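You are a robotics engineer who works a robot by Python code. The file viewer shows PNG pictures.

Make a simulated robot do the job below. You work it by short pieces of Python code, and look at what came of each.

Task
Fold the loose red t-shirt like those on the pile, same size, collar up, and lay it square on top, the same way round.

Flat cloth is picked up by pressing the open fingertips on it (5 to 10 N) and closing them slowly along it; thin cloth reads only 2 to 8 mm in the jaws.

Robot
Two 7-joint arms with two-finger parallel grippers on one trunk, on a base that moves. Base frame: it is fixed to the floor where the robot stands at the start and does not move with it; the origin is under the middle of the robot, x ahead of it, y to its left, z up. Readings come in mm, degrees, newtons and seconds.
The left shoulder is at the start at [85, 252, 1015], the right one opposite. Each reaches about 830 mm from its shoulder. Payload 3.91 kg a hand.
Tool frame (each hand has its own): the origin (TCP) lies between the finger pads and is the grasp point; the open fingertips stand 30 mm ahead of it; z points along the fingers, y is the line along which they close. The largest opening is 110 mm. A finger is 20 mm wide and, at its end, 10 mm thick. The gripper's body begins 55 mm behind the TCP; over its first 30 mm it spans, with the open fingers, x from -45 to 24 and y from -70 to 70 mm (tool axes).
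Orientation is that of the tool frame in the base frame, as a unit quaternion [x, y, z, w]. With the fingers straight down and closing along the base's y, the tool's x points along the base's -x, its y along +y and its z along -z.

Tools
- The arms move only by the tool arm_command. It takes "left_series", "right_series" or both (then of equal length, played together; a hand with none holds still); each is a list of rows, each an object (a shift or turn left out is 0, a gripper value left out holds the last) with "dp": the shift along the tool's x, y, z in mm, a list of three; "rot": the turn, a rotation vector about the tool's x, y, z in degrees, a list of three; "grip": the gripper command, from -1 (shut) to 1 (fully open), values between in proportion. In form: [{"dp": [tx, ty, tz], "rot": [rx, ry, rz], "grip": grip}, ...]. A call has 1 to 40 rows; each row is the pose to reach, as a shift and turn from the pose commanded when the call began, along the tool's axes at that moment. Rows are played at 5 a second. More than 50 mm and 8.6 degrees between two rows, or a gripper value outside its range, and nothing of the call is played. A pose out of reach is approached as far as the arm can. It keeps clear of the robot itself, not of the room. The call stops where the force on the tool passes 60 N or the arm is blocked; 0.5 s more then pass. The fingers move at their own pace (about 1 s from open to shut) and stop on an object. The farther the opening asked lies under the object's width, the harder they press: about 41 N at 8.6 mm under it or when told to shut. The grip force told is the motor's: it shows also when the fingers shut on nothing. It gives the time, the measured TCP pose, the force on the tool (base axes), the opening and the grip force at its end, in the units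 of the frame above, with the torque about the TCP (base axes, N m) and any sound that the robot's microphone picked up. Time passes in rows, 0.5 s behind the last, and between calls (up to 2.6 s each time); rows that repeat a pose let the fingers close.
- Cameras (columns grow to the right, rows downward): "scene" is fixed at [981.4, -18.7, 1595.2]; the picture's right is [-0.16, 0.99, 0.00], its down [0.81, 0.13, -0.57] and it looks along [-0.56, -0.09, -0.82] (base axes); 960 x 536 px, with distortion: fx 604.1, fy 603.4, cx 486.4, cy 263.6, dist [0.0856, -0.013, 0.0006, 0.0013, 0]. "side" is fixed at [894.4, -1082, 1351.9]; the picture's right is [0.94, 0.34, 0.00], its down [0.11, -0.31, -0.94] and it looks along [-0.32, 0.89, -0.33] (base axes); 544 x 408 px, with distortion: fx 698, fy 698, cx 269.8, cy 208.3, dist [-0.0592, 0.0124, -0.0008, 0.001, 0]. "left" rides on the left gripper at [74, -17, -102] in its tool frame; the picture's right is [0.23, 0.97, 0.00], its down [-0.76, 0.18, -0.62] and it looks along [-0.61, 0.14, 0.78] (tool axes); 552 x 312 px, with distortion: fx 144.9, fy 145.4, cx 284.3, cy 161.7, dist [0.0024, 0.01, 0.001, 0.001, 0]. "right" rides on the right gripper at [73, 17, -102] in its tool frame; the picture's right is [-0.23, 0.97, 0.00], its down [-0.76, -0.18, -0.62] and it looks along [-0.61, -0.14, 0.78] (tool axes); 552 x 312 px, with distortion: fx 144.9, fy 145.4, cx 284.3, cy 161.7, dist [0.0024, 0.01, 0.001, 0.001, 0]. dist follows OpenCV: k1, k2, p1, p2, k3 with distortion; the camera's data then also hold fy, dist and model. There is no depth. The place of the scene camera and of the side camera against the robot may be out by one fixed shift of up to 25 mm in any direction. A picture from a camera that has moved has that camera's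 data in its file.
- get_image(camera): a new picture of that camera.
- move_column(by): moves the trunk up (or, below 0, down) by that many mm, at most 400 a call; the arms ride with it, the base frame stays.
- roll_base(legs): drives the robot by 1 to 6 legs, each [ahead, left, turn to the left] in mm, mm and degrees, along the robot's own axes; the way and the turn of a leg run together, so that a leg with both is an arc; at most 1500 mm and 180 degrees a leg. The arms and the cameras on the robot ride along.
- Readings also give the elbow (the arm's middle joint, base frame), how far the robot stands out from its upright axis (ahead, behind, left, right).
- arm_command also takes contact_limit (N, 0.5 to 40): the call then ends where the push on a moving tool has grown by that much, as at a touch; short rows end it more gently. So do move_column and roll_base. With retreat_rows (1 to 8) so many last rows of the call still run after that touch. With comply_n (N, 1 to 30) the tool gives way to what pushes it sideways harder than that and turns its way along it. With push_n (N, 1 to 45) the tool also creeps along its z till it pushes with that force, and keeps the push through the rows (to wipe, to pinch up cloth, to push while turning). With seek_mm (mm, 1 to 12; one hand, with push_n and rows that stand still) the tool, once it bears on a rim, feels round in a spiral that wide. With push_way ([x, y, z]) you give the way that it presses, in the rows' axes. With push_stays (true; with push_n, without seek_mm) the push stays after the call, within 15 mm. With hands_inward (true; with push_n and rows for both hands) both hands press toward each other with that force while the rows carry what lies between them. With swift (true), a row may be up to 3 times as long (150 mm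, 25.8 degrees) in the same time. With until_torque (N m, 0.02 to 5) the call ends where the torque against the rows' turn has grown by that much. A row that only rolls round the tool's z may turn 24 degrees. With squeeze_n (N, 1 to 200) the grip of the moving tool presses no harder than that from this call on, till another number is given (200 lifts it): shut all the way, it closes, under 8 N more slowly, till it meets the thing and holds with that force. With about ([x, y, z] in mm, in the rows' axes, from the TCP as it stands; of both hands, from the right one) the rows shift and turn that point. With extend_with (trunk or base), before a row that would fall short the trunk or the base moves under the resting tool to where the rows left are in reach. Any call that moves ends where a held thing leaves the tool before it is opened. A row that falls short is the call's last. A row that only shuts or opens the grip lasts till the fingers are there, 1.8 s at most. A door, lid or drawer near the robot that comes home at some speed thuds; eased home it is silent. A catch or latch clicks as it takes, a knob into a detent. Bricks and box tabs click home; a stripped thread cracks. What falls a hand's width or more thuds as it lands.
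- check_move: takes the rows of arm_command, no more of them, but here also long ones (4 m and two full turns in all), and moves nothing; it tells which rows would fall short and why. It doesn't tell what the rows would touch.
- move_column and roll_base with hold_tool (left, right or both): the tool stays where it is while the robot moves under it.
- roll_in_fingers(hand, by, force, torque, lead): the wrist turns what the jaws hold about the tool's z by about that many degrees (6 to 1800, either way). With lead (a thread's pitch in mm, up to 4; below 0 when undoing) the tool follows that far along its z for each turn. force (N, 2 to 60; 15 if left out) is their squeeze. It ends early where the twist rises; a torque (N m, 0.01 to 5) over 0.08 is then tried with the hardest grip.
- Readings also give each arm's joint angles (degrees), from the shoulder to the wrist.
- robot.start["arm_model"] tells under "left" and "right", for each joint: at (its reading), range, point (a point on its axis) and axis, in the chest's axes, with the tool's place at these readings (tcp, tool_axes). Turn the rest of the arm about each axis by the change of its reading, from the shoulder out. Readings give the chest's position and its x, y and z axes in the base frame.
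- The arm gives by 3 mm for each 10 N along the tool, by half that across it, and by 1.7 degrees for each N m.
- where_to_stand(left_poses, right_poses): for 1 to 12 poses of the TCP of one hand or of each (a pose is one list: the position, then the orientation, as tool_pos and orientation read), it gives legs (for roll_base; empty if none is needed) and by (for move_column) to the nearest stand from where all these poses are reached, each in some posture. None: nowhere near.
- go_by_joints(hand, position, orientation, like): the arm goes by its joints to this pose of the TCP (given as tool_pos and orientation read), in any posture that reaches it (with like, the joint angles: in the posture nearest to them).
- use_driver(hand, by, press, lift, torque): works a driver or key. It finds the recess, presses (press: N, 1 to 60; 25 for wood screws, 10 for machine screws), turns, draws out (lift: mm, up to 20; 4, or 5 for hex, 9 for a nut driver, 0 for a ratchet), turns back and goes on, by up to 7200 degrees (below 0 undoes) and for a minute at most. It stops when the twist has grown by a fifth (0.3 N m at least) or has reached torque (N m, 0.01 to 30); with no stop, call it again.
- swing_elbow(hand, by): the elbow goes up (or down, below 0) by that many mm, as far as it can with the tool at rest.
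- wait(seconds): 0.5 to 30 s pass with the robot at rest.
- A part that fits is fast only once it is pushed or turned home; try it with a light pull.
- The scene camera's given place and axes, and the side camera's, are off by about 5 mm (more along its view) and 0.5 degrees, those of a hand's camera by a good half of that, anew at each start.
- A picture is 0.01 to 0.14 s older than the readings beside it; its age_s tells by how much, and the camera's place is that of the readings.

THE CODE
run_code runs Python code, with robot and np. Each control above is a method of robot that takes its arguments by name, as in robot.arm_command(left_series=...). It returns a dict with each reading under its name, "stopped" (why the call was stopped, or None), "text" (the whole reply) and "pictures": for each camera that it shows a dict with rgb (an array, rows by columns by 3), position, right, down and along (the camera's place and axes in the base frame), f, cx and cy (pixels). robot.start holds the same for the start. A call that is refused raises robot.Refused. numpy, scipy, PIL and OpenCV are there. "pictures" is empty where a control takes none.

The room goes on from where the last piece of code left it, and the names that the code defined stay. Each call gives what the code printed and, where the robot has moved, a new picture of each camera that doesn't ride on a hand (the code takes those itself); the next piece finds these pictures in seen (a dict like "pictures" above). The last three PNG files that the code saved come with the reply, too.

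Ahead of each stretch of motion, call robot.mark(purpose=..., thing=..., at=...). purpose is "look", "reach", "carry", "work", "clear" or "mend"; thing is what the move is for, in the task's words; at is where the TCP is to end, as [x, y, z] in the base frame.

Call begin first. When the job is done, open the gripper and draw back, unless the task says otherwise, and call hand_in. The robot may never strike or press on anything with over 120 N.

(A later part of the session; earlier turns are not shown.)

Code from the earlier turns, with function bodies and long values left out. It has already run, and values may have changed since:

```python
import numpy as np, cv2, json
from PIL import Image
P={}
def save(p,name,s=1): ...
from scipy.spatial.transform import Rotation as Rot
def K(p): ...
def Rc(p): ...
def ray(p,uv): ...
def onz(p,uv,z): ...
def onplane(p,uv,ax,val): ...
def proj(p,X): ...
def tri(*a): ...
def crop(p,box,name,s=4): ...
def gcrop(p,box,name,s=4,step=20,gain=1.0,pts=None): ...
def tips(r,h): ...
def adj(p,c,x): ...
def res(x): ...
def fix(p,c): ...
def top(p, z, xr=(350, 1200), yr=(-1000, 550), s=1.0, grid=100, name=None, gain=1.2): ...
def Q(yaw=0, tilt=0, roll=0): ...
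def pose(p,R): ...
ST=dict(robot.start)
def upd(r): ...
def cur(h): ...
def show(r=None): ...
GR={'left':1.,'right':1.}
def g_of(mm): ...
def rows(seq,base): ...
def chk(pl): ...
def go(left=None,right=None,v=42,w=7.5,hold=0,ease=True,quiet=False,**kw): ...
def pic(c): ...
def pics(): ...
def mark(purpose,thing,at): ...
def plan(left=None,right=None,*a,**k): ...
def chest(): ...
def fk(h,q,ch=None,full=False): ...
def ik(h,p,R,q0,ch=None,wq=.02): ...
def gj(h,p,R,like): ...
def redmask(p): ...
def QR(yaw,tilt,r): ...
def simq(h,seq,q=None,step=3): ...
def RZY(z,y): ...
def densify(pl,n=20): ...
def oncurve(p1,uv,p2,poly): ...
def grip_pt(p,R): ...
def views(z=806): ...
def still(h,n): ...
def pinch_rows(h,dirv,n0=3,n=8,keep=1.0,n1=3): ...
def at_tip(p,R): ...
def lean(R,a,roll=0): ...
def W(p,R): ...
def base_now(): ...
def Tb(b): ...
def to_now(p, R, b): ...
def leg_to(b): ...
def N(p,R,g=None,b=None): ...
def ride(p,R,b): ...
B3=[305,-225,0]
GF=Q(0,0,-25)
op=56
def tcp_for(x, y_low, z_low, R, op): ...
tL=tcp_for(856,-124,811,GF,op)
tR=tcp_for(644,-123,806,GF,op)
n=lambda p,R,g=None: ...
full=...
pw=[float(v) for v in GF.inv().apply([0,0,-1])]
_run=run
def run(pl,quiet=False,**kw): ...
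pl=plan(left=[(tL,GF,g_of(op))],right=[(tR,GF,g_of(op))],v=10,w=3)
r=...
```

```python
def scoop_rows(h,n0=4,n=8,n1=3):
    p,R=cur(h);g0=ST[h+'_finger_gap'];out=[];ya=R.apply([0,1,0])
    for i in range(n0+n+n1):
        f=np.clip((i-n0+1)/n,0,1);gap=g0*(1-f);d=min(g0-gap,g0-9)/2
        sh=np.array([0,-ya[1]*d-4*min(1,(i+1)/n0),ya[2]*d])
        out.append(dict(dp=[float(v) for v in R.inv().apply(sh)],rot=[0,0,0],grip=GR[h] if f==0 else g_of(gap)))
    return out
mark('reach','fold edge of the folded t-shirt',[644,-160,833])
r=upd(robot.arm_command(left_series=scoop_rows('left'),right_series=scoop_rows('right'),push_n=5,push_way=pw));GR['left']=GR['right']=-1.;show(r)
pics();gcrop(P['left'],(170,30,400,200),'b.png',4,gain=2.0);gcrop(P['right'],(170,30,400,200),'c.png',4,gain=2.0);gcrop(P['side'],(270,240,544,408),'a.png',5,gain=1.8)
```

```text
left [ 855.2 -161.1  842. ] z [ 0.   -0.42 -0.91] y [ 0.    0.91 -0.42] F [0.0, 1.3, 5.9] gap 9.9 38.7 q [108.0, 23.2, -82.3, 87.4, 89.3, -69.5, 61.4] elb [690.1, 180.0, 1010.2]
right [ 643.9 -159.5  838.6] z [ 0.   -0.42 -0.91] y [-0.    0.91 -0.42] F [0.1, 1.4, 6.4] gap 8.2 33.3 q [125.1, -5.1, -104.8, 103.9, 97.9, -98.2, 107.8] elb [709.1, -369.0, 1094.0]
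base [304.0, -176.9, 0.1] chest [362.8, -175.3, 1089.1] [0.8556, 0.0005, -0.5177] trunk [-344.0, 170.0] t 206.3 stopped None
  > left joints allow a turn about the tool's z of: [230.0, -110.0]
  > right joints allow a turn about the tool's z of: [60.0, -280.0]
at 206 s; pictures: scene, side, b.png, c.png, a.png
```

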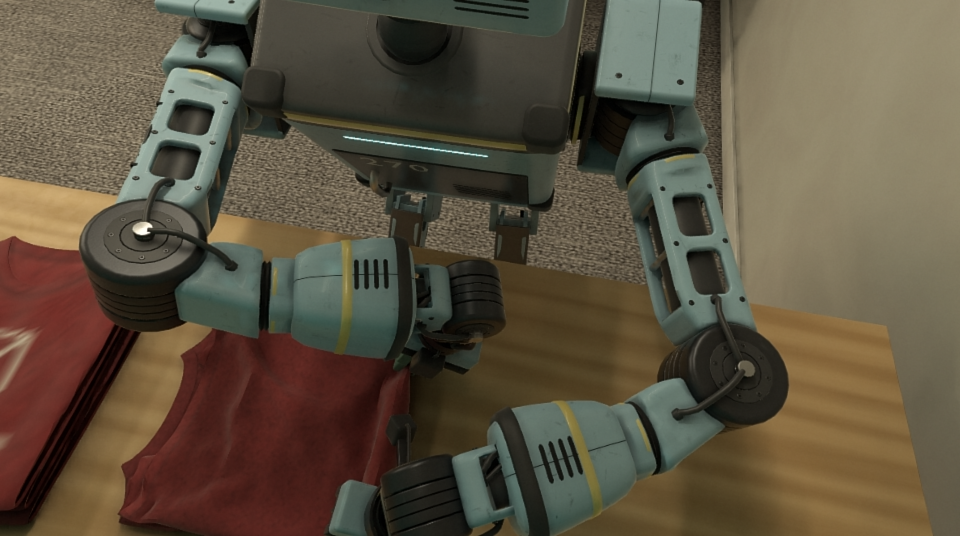

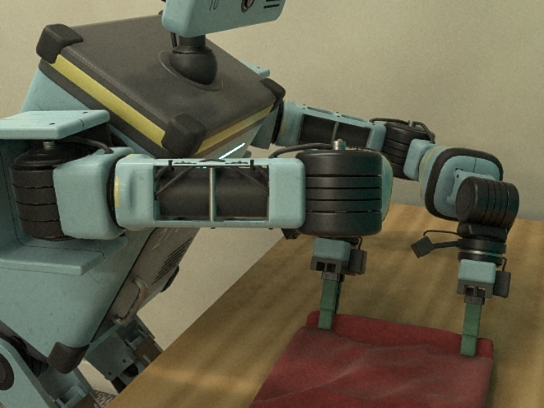

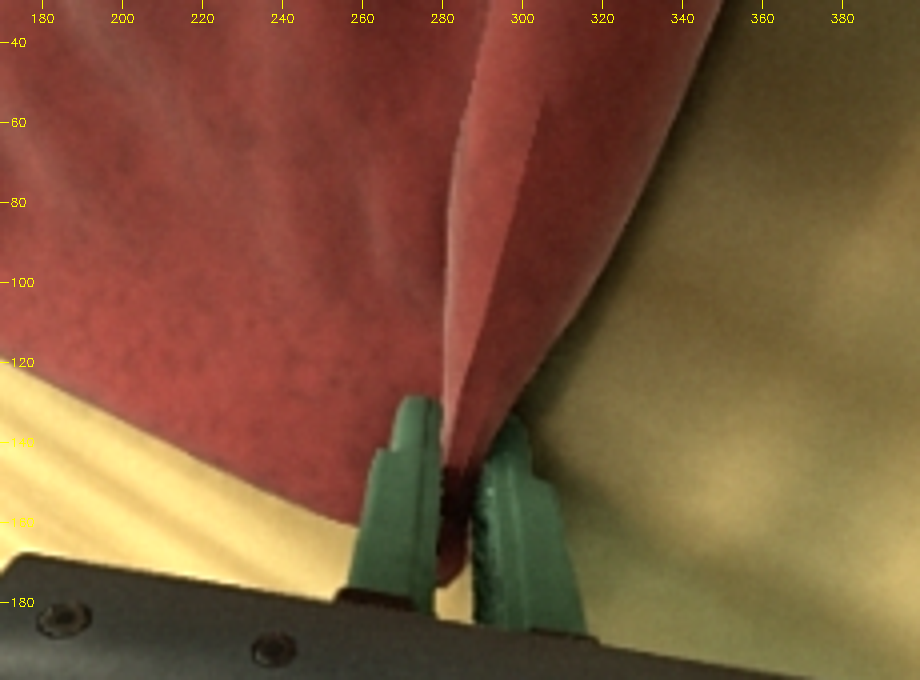

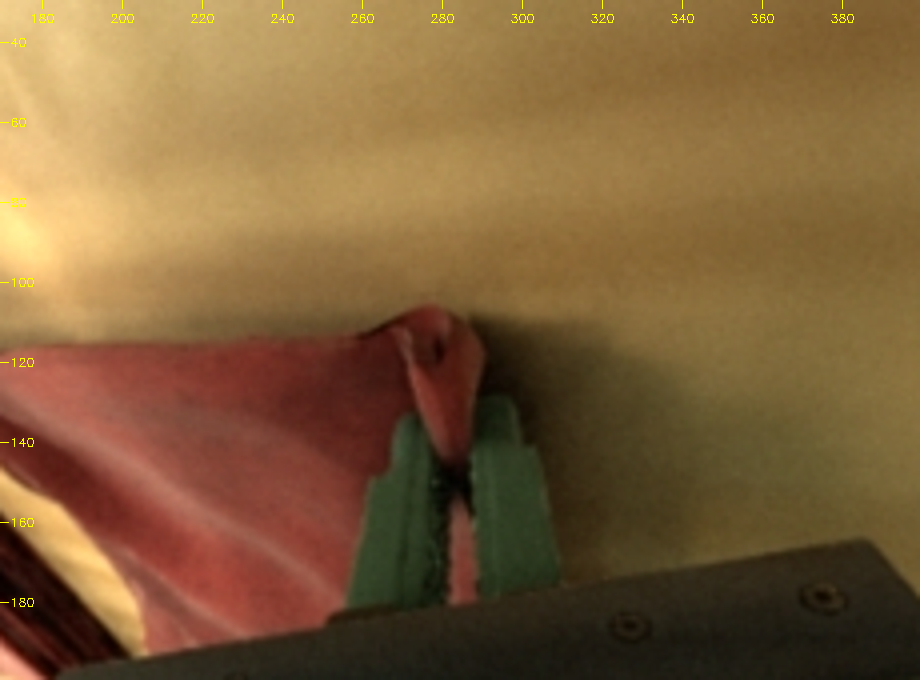

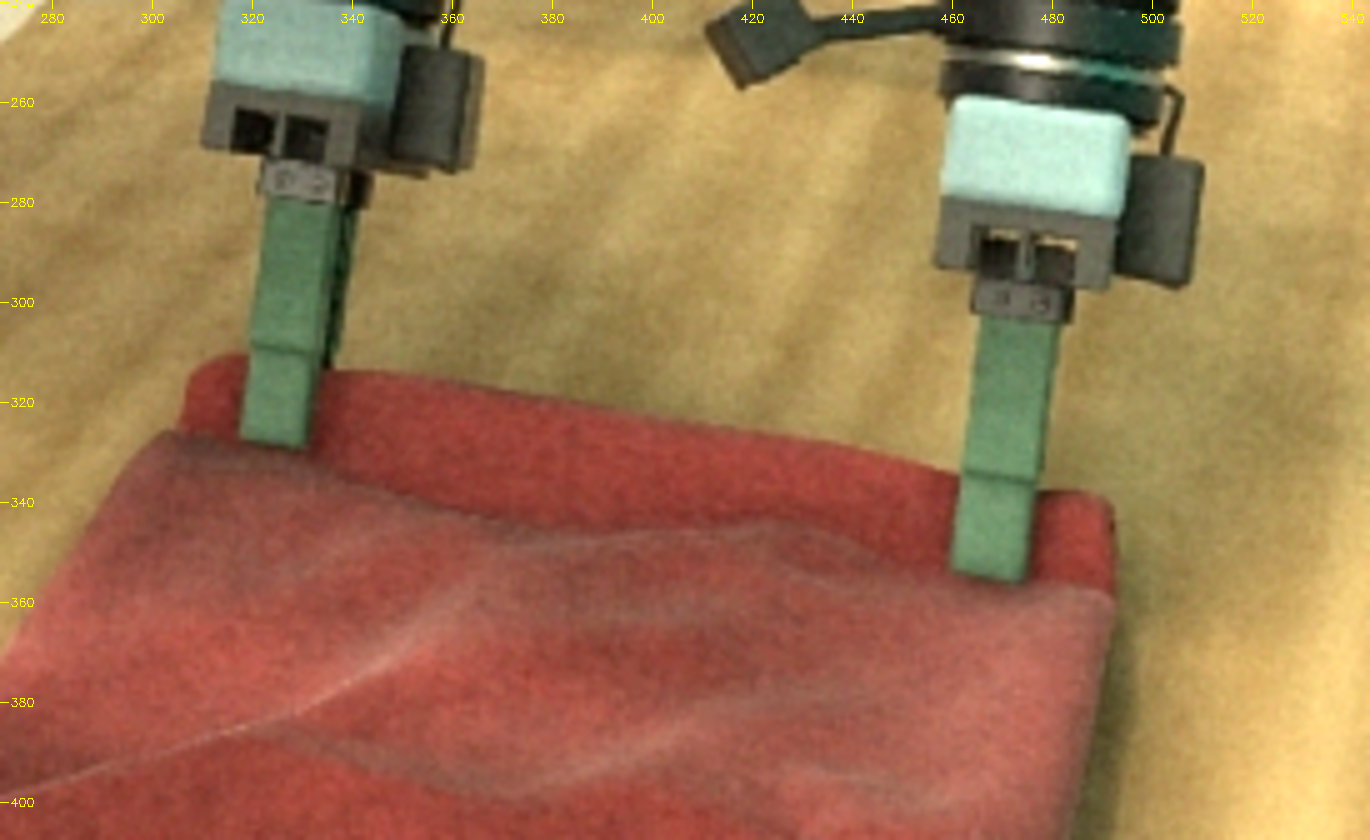

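```python
HW=105.7
def pair(c,yaw,lean_,dz=1.7,fwd=0):
    # c: midpoint of the two TCPs; yaw 0: left hand ahead; lean_<0: tips toward the packet's hem side at pick-up
    u=np.array([np.cos(np.radians(yaw)),np.sin(np.radians(yaw)),0]);R=Rot.from_euler('z',yaw,degrees=True)*Q(0,0,lean_);c=np.array(c,float)
    return (c+u*HW+[0,0,dz],R),(c-u*HW-[0,0,dz],R)
def pplan(ws,**k):
    pr=[pair(*w) for w in ws];return plan(left=[a for a,b in pr],right=[b for a,b in pr],**k)
pl=pplan([([749.5,-168,885],0,-25),([742,-195,965],2,-18),([715,-215,1045],10,-6)],v=28);r=chk(pl)
if 'every' in r['text']:
    mark('carry','folded t-shirt',[535,-690,1200])
    r=run(pl)
    if not r['stopped']:
        r=upd(robot.move_column(by=180));show(r)
pics();gcrop(P['side'],(250,0,544,360),'a.png',3,gain=1.8);gcrop(P['scene'],(200,100,600,536),'b.png',2.2,gain=1.8)
```

```text
10 rows: right hand would fall short: row 9, 10 (row 9: the arm would meet the robot's body; short by 22.0 mm and 3.0 degrees; the last pose is in reach with the trunk moved by -50.0 mm; with extend_with the robot looks for a place from which the rows are in reach)
at 206 s; pictures: scene, side, a.png, b.png
```

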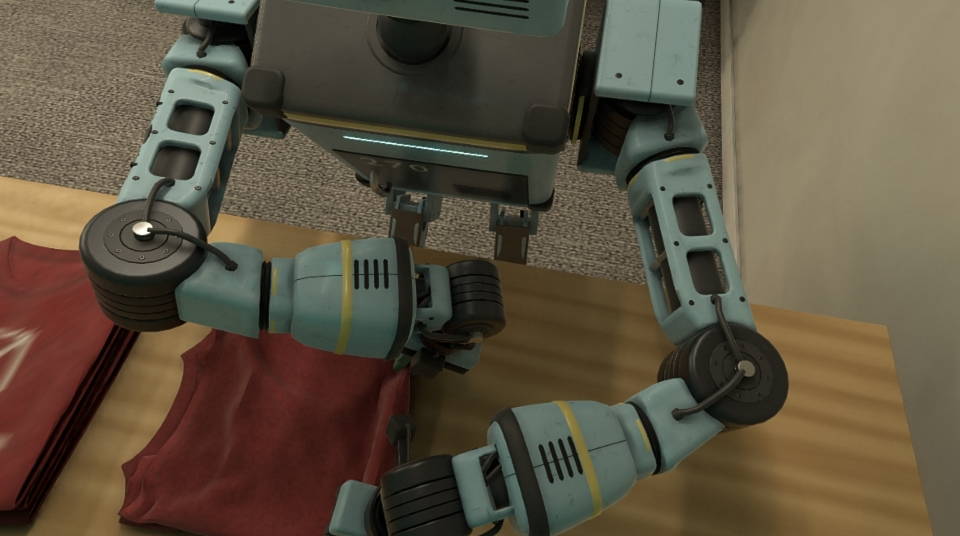

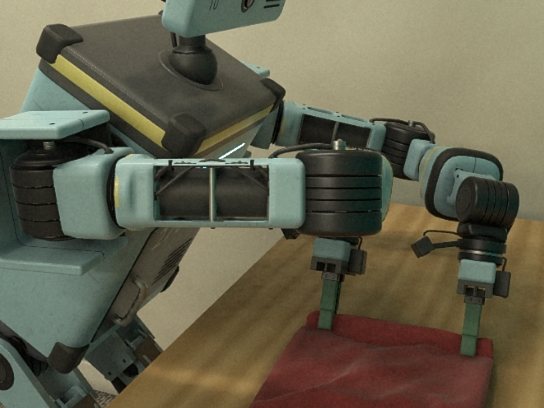

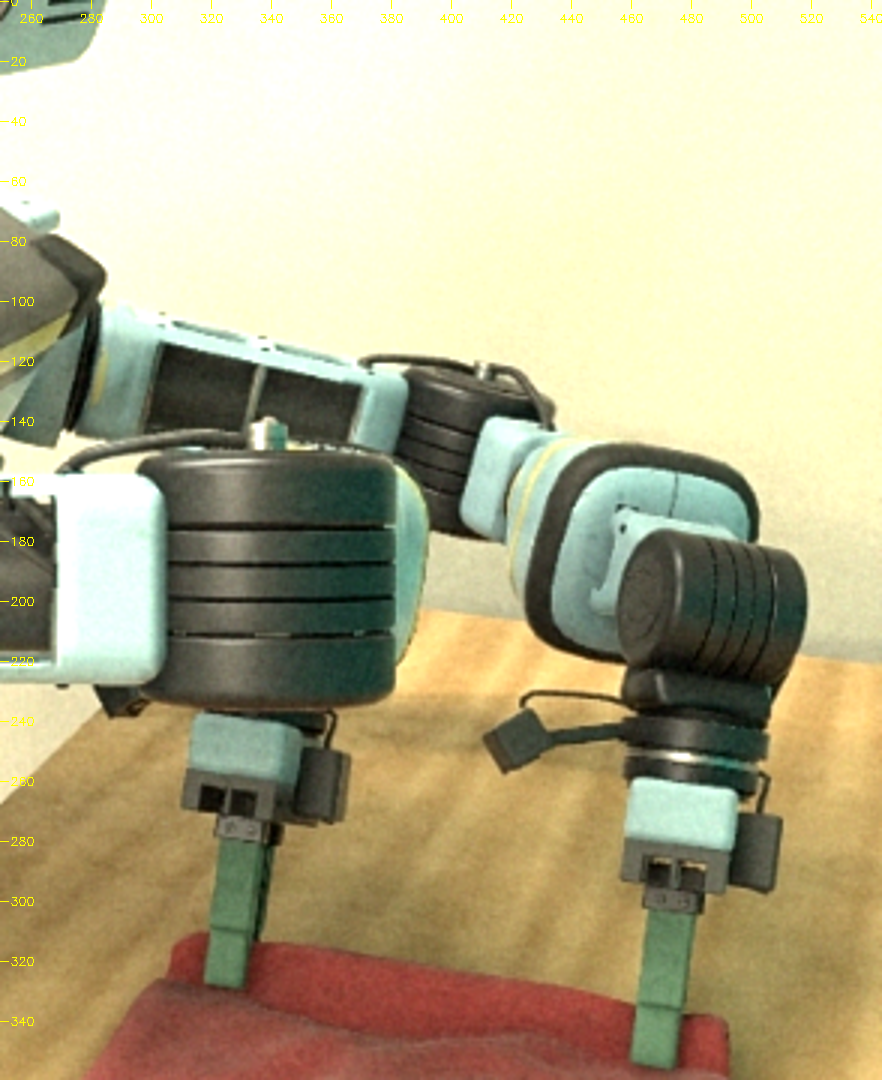

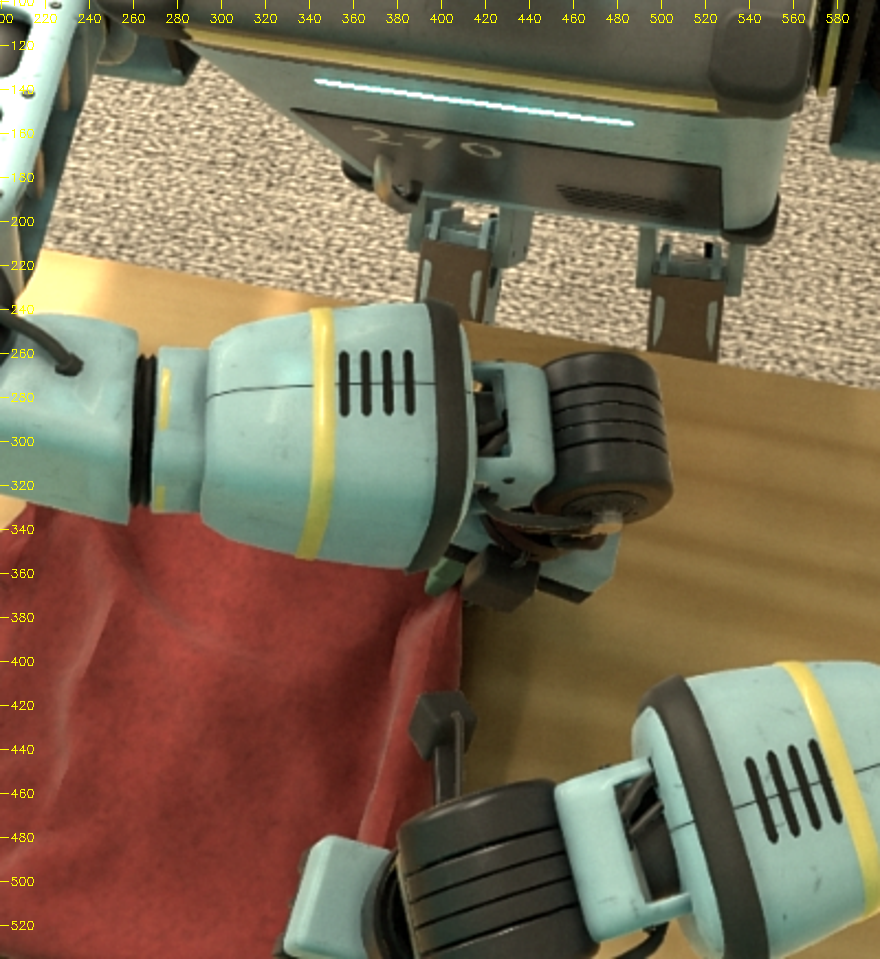

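```python
import inspect
pics()
save(P['scene']['rgb'],'a.png') if False else None
Image.fromarray(P['scene']['rgb']).save('a.png');Image.fromarray(P['side']['rgb']).resize((1088,816)).save('b.png')
Image.fromarray(np.vstack([P['left']['rgb'],P['right']['rgb']])).resize((1104,1248)).save('c.png')
```

```text
at 206 s; pictures: a.png, b.png, c.png
```

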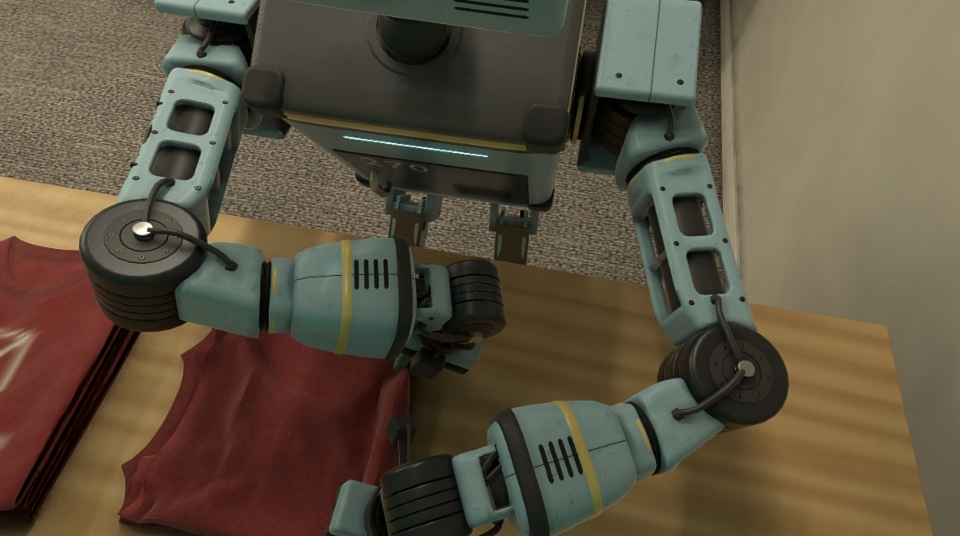

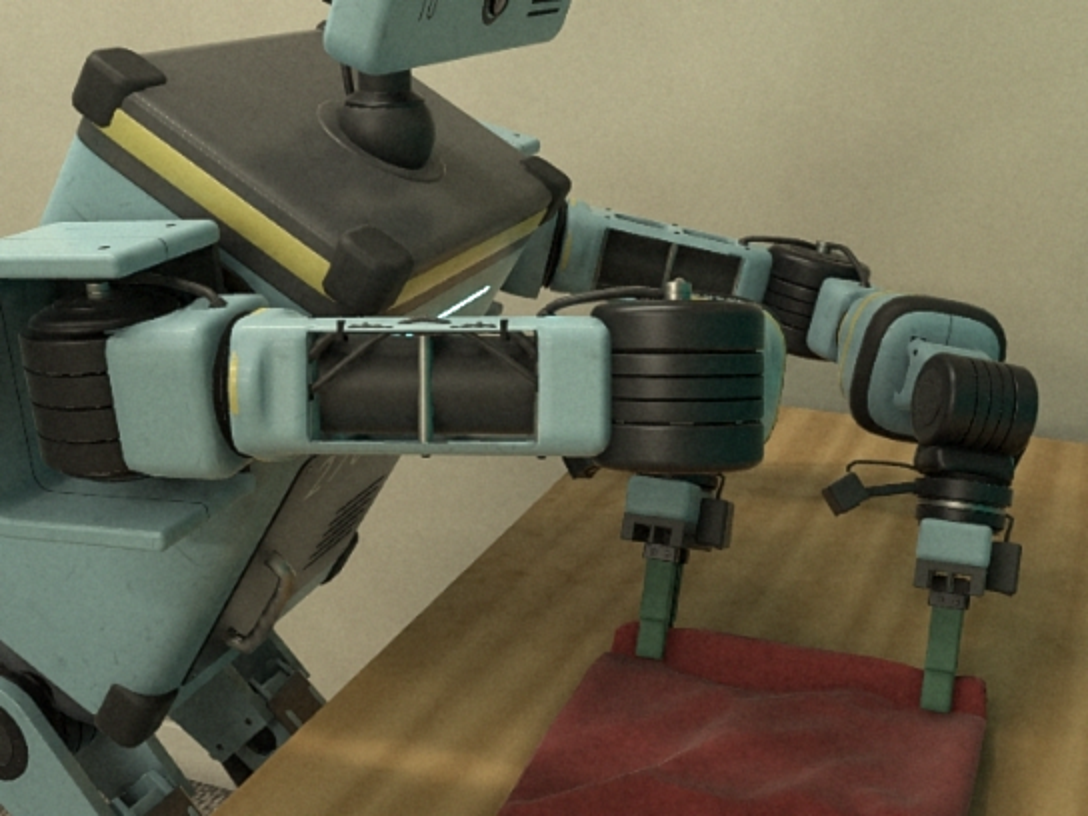

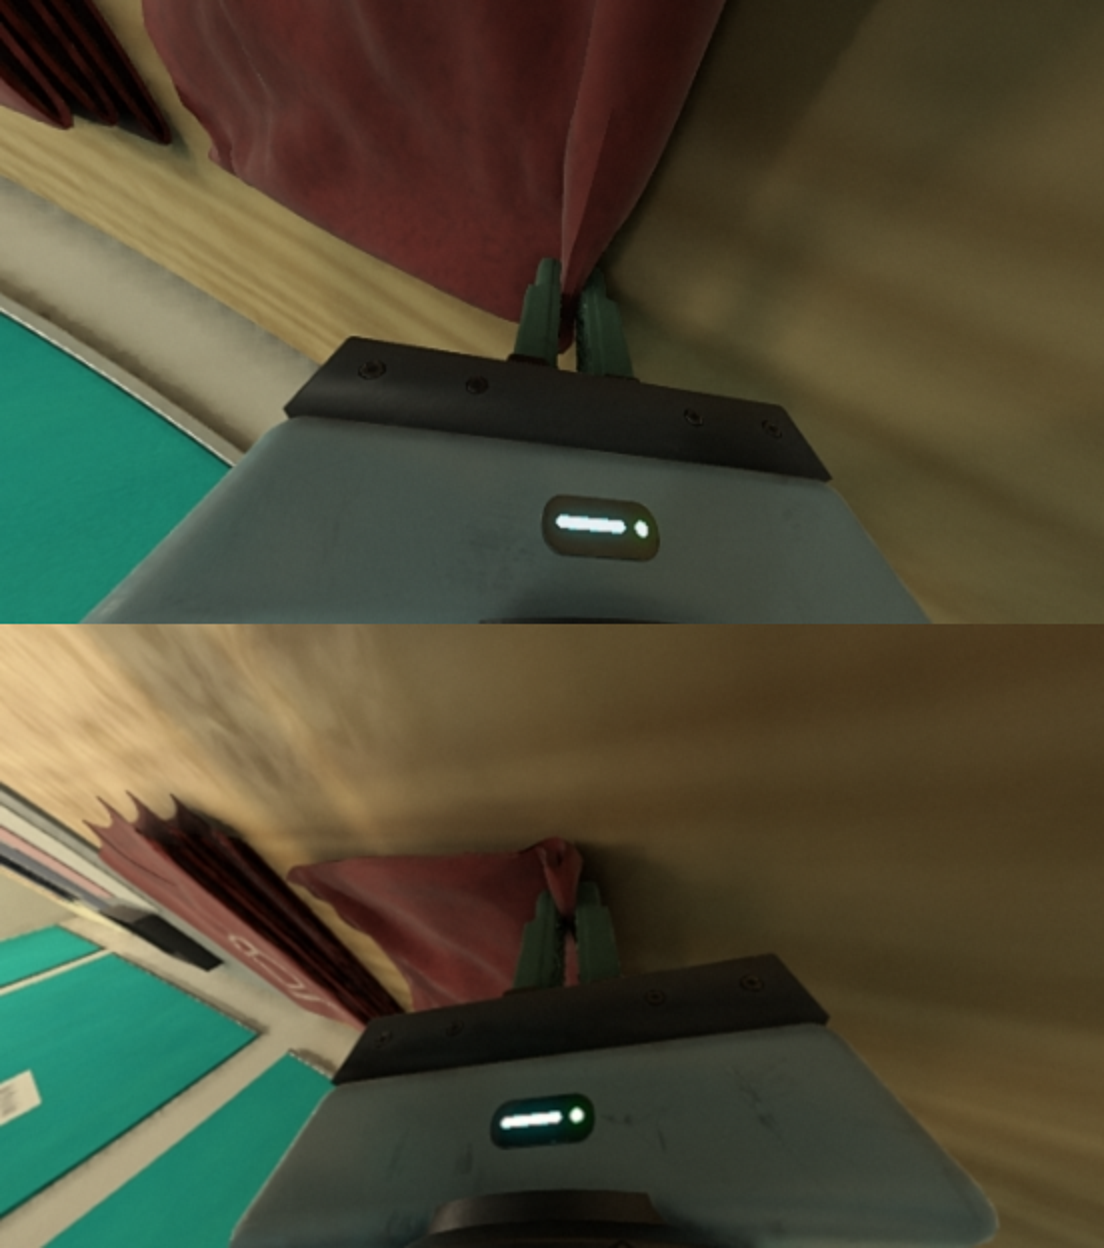

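```python
for ws in ([([749.5,-166,885],0,-25),([748,-180,990],0,-15)],[([749.5,-166,885],0,-25),([750,-180,965],0,-17)],[([749.5,-166,885],0,-25),([752,-185,1010],6,-12)]):
    pl=pplan(ws,v=30);r=chk(pl)
    simq('left',pl['left'],step=4);simq('right',pl['right'],step=4)
```

```text
8 rows: every row is in reach
[ 855. -170.  917.] [116.  21. -80.  87.  94. -78.  65.] 0.0 elb [ 701.  166. 1054.]
[ 854. -180.  992.] [125.  15. -79.  81.  98. -89.  67.] 0.0 elb [ 708.  133. 1108.]
[ 854. -180.  992.] [125.  15. -79.  81.  98. -89.  67.] 0.0 elb [ 708.  133. 1108.]
[ 644. -170.  913.] [ 132.   -0.  -96.  109.  105. -102.  108.] 0.0 elb [ 708. -397. 1136.]
[ 642. -180.  988.] [ 137.    6.  -87.  112.  111. -103.  107.] 0.0 elb [ 701. -434. 1171.]
[ 642. -180.  988.] [ 137.    6.  -87.  112.  111. -103.  107.] 0.0 elb [ 701. -434. 1171.]
7 rows: every row is in reach
[ 855. -170.  916.] [116.  20. -80.  87.  94. -78.  65.] 0.0 elb [ 701.  165. 1054.]
[ 856. -180.  967.] [122.  16. -80.  82.  96. -85.  67.] 0.0 elb [ 708.  140. 1091.]
[ 644. -171.  913.] [ 132.    0.  -97.  109.  105. -102.  108.] 0.0 elb [ 708. -398. 1136.]
[ 644. -180.  963.] [ 135.    5.  -90.  112.  108. -102.  107.] 0.0 elb [ 704. -427. 1160.]
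8 rows: every row is in reach
[ 855. -169.  928.] [117.  20. -80.  87.  94. -79.  68.] 0.0 elb [ 702.  164. 1062.]
[ 857. -174. 1012.] [128.  14. -79.  79.  98. -92.  73.] 0.0 elb [ 707.  127. 1125.]
[ 857. -174. 1012.] [128.  14. -79.  79.  98. -92.  73.] 0.0 elb [ 707.  127. 1125.]
[ 644. -174.  924.] [ 132.    1.  -95.  110.  105. -102.  106.] 0.0 elb [ 708. -406. 1141.]
[ 647. -196. 1008.] [ 138.   11.  -84.  115.  111. -103.  100.] 0.0 elb [ 698. -460. 1177.]
[ 647. -196. 1008.] [ 138.   11.  -84.  115.  111. -103.  100.] 0.0 elb [ 698. -460. 1177.]
at 206 s; pictures: scene, side
```

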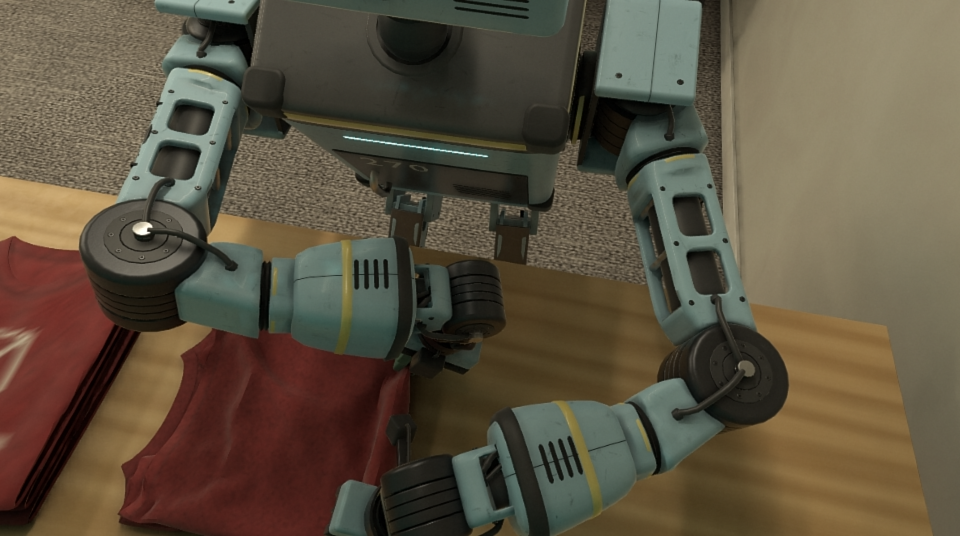

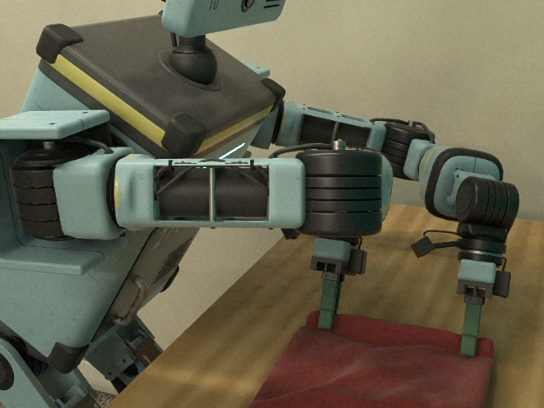

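```python
mark('carry','folded red t-shirt',[748,-180,990])
pl=pplan([([749.5,-166,885],0,-25),([748,-180,990],0,-15)],v=24)
r=run(pl)
pics();Image.fromarray(np.vstack([P['left']['rgb'],P['right']['rgb']])).resize((1104,1248)).save('c.png')
```

```text
left [ 854.4 -180.4  989.4] z [-0.   -0.26 -0.97] y [-0.    0.97 -0.26] F [-0.3, 0.2, 0.3] gap 9.3 36.9 q [124.4, 14.6, -78.5, 80.9, 97.2, -88.9, 67.2] elb [709.0, 132.1, 1105.1]
right [ 642.6 -180.7  985.4] z [-0.   -0.26 -0.97] y [ 0.    0.97 -0.26] F [0.6, -0.1, -0.6] gap 7.7 31.5 q [139.6, 6.4, -89.9, 112.6, 111.9, -99.4, 105.6] elb [696.8, -435.1, 1187.0]
base [304.0, -176.9, 0.1] chest [362.9, -176.1, 1090.7] [0.8562, 0.0006, -0.5166] trunk [-344.0, 170.0] t 208.5 stopped None
  > left joints allow a turn about the tool's z of: [240.0, -130.0]
  > right joints allow a turn about the tool's z of: [80.0, -280.0]
at 209 s; pictures: scene, side, c.png
```

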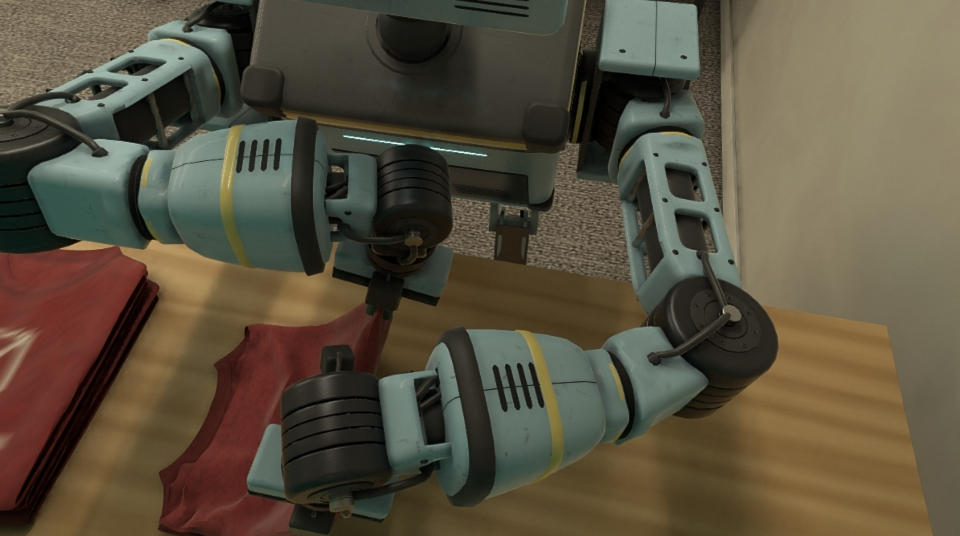

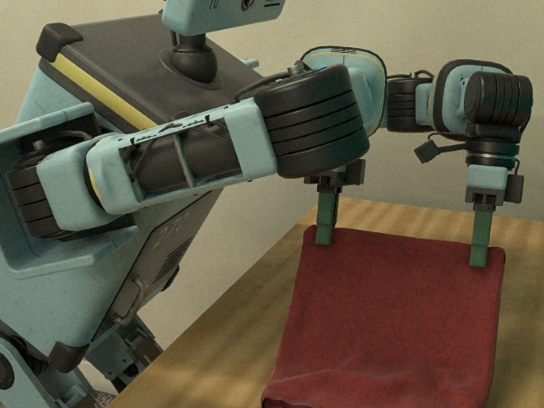

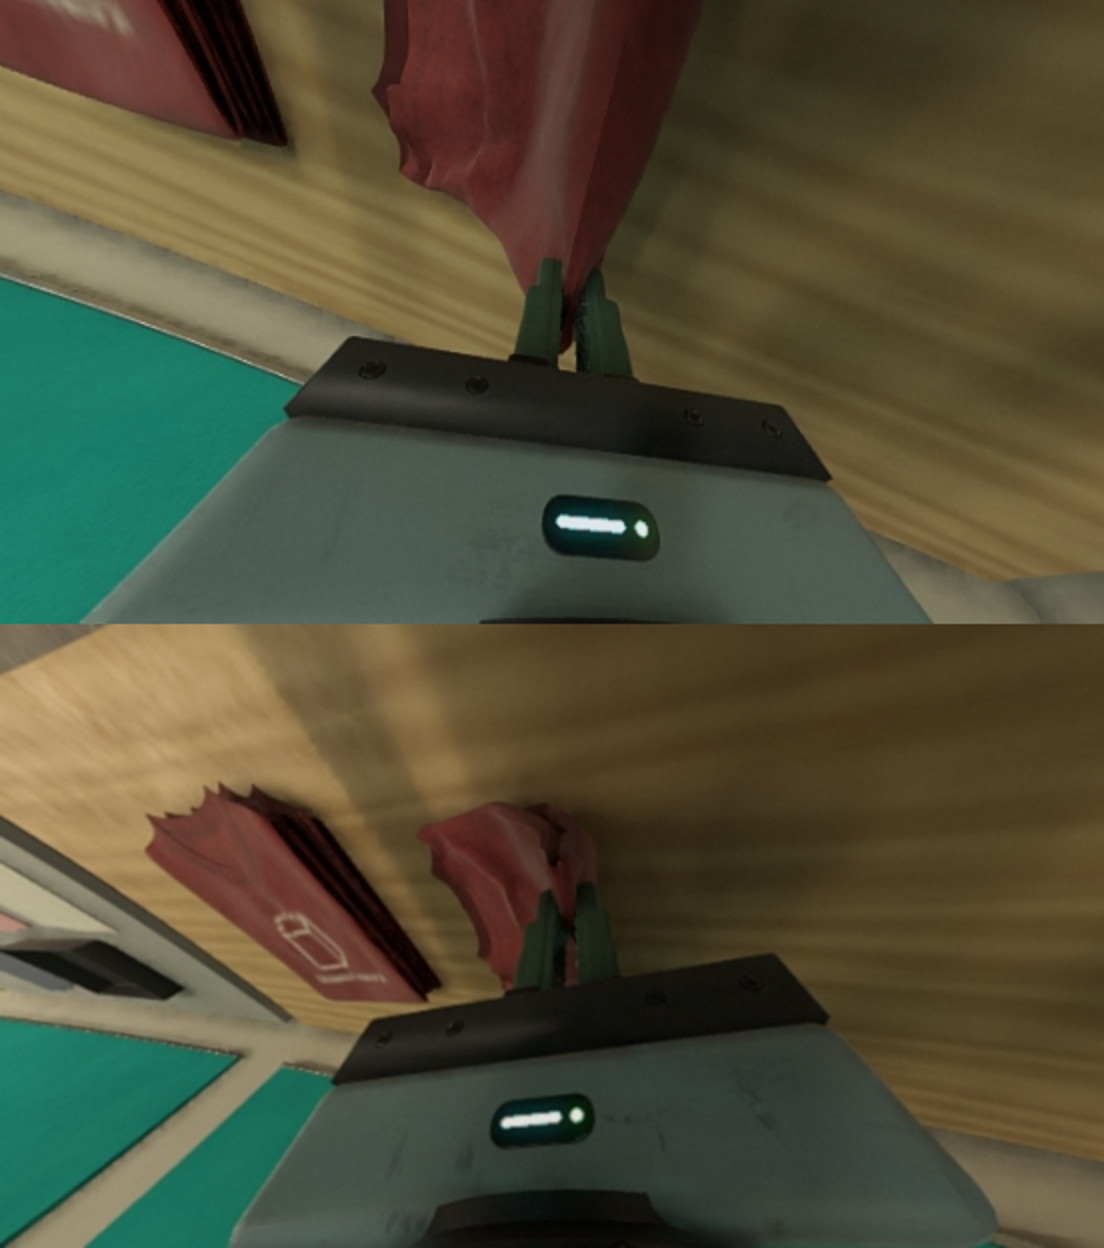

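```python
mark('carry','folded red t-shirt',[748,-180,1158])
r=upd(robot.move_column(by=168));show(r)
pics();Image.fromarray(np.vstack([P['left']['rgb'],P['right']['rgb']])).resize((1104,1248)).save('c.png')
```

```text
left [ 856.5 -180.  1154.4] z [-0.01 -0.26 -0.97] y [-0.    0.97 -0.26] F [-0.3, 0.1, 0.3] gap 9.3 37.0 q [90.2, 2.4, -56.9, 58.1, 75.1, -101.6, 51.4] elb [643.9, 65.1, 1231.1]
right [ 644.4 -181.1 1151.9] z [-0.01 -0.26 -0.97] y [ 0.    0.97 -0.26] F [0.8, -0.2, -0.4] gap 7.7 31.6 q [107.8, 7.3, -87.0, 101.5, 102.4, -106.9, 95.1] elb [640.0, -440.1, 1319.2]
base [304.1, -176.9, 0.1] chest [292.6, -175.9, 1260.4] [0.991, 0.0007, -0.1337] trunk [-512.0, 2.0] t 211.3 stopped None
at 213 s; pictures: scene, side, c.png
```

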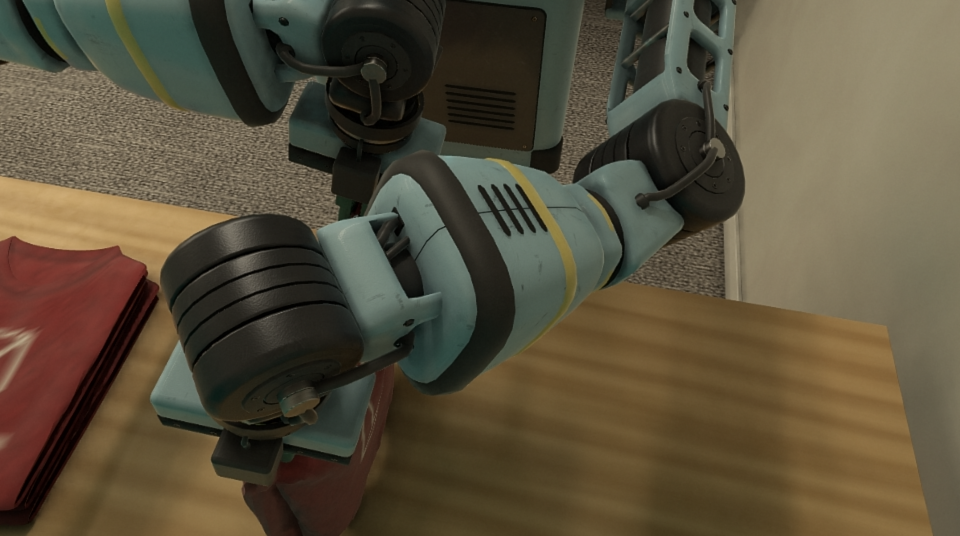

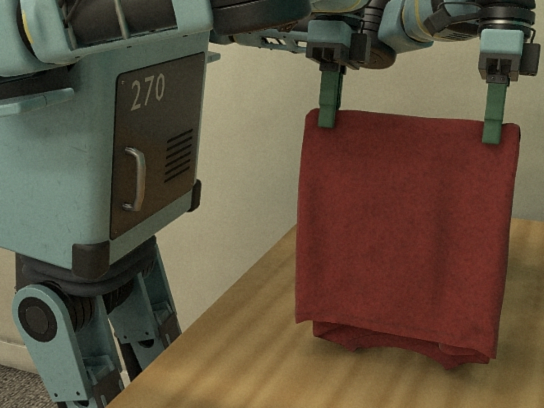

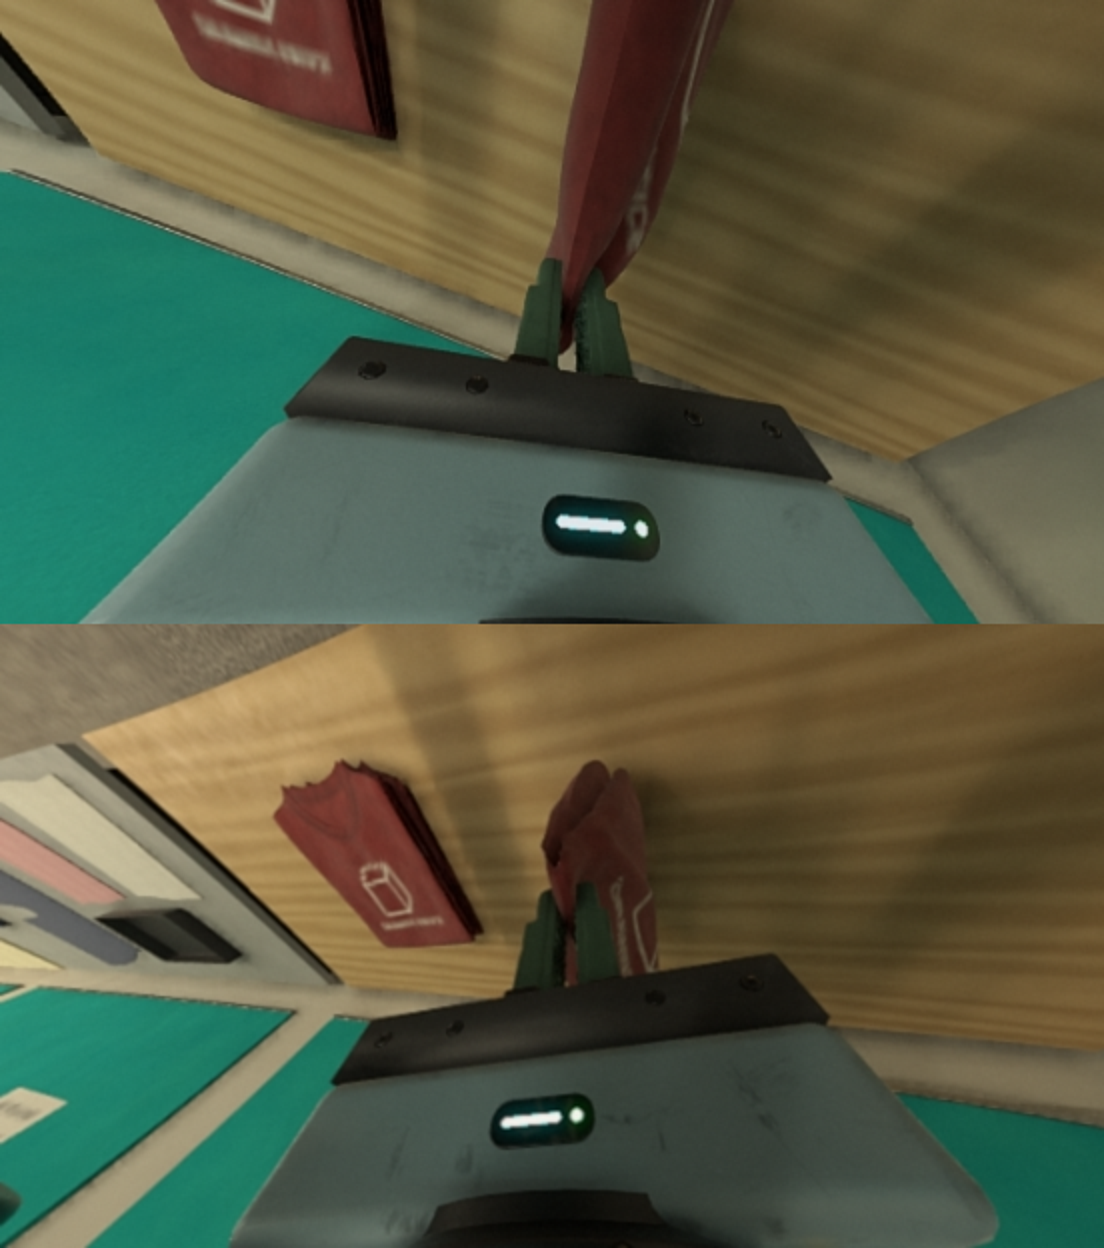

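```python
gcrop(P['side'],(280,90,544,400),'a.png',s=4,gain=1.7)
gcrop(P['right'],(120,50,360,200),'b.png',s=5,gain=1.6)
for uv in [(298,322),(494,358),(314,336),(356,351),(448,367),(490,363),(305,112),(520,125)]:
    print(uv,onplane(P['side'],uv,[0,-195,0],[0,1,0]) if True else None)
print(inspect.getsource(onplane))
```

```text
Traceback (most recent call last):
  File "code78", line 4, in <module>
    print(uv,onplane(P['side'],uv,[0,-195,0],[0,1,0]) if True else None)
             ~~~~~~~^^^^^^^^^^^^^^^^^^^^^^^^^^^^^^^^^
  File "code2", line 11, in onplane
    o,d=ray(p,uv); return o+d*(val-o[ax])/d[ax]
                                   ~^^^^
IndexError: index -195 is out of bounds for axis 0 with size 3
at 213 s; pictures: a.png, b.png
```

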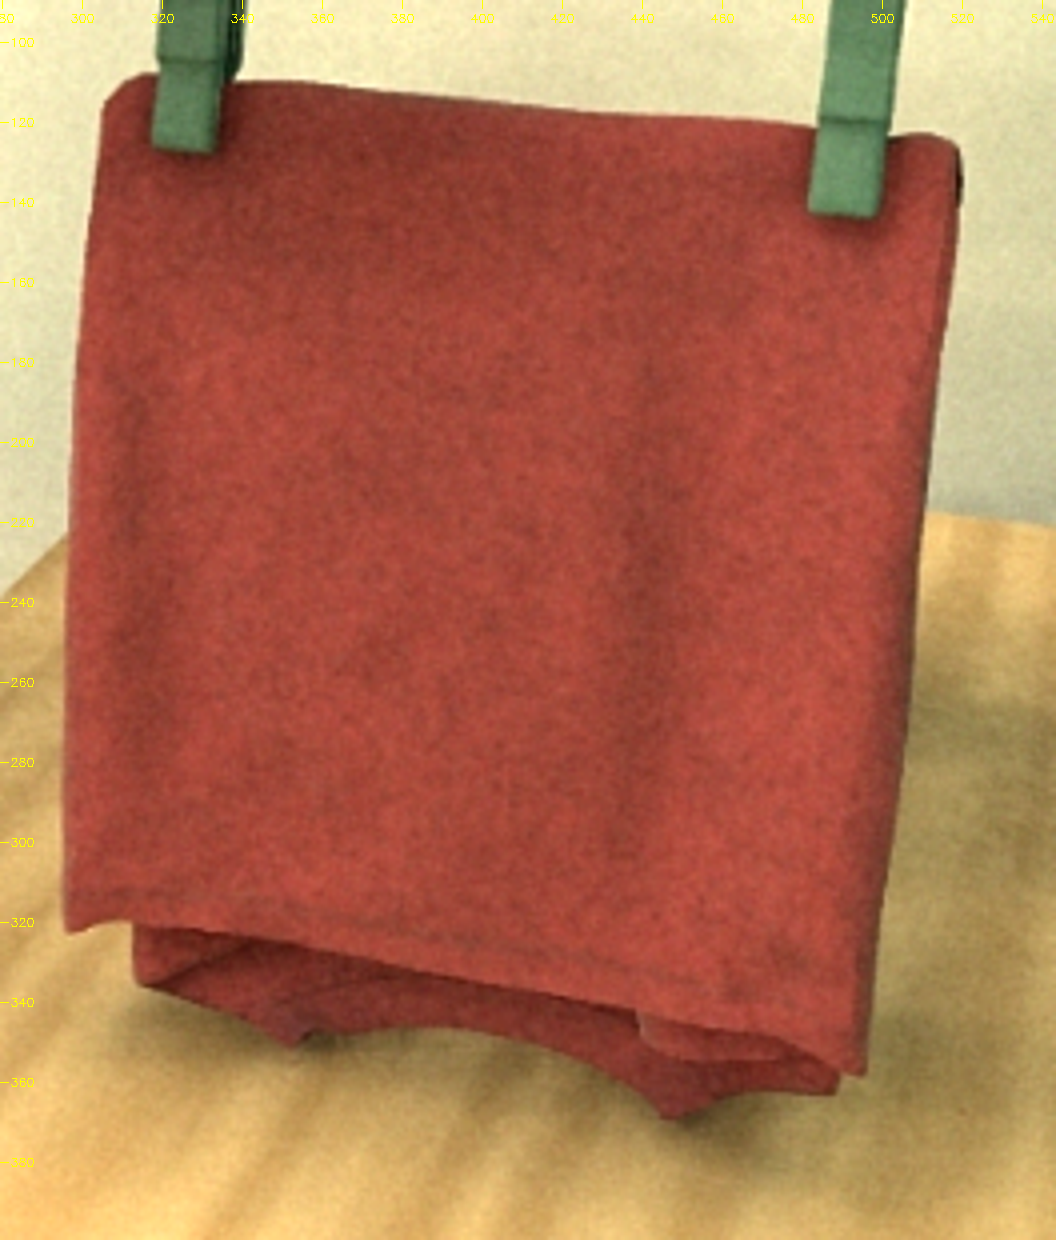

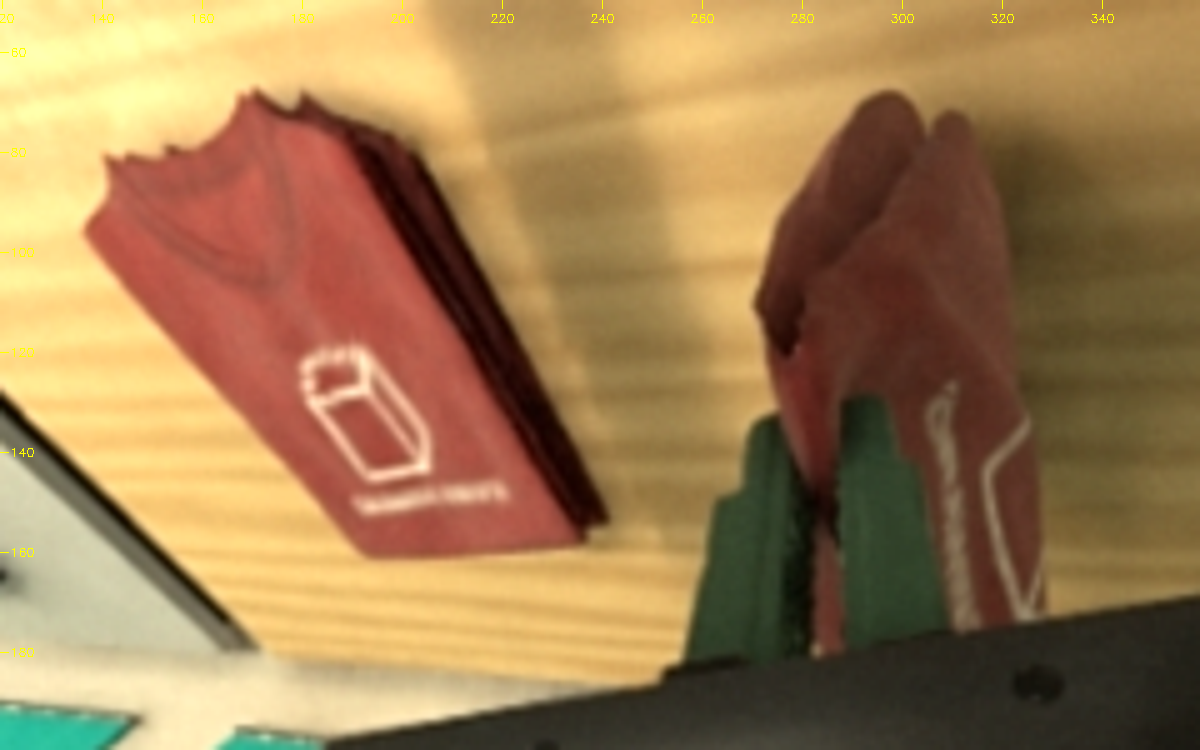

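```python
for uv,y in [((297,322),-225),((495,358),-225),((314,336),-190),((353,351),-190),((448,369),-190),((489,363),-190),((305,116),-185),((519,126),-185),((325,127),-200),((490,143),-200),((400,114),-183)]:
    print(uv,onplane(P['side'],uv,1,y).round())
a=top(P['right'],848,xr=(480,980),yr=(-900,-450),s=1.6,gain=1.6,grid=50);b=top(P['left'],848,xr=(480,980),yr=(-900,-450),s=1.6,gain=1.6,grid=50)
Image.fromarray(np.hstack([a,b])).save('a.png')
top(P['scene'],848,xr=(480,980),yr=(-900,-450),s=1.6,gain=1.6,grid=50,name='b.png');
PH={k:P[k] for k in P}
```

```text
(297, 322) [ 615. -225.  846.]
(495, 358) [ 889. -225.  845.]
(314, 336) [ 631. -190.  808.]
(353, 351) [ 691. -190.  795.]
(448, 369) [ 828. -190.  794.]
(489, 363) [ 882. -190.  815.]
(305, 116) [ 609. -185. 1137.]
(519, 126) [ 883. -185. 1145.]
(325, 127) [ 641. -200. 1128.]
(490, 143) [ 852. -200. 1125.]
(400, 114) [ 736. -183. 1149.]
at 213 s; pictures: a.png, b.png
```

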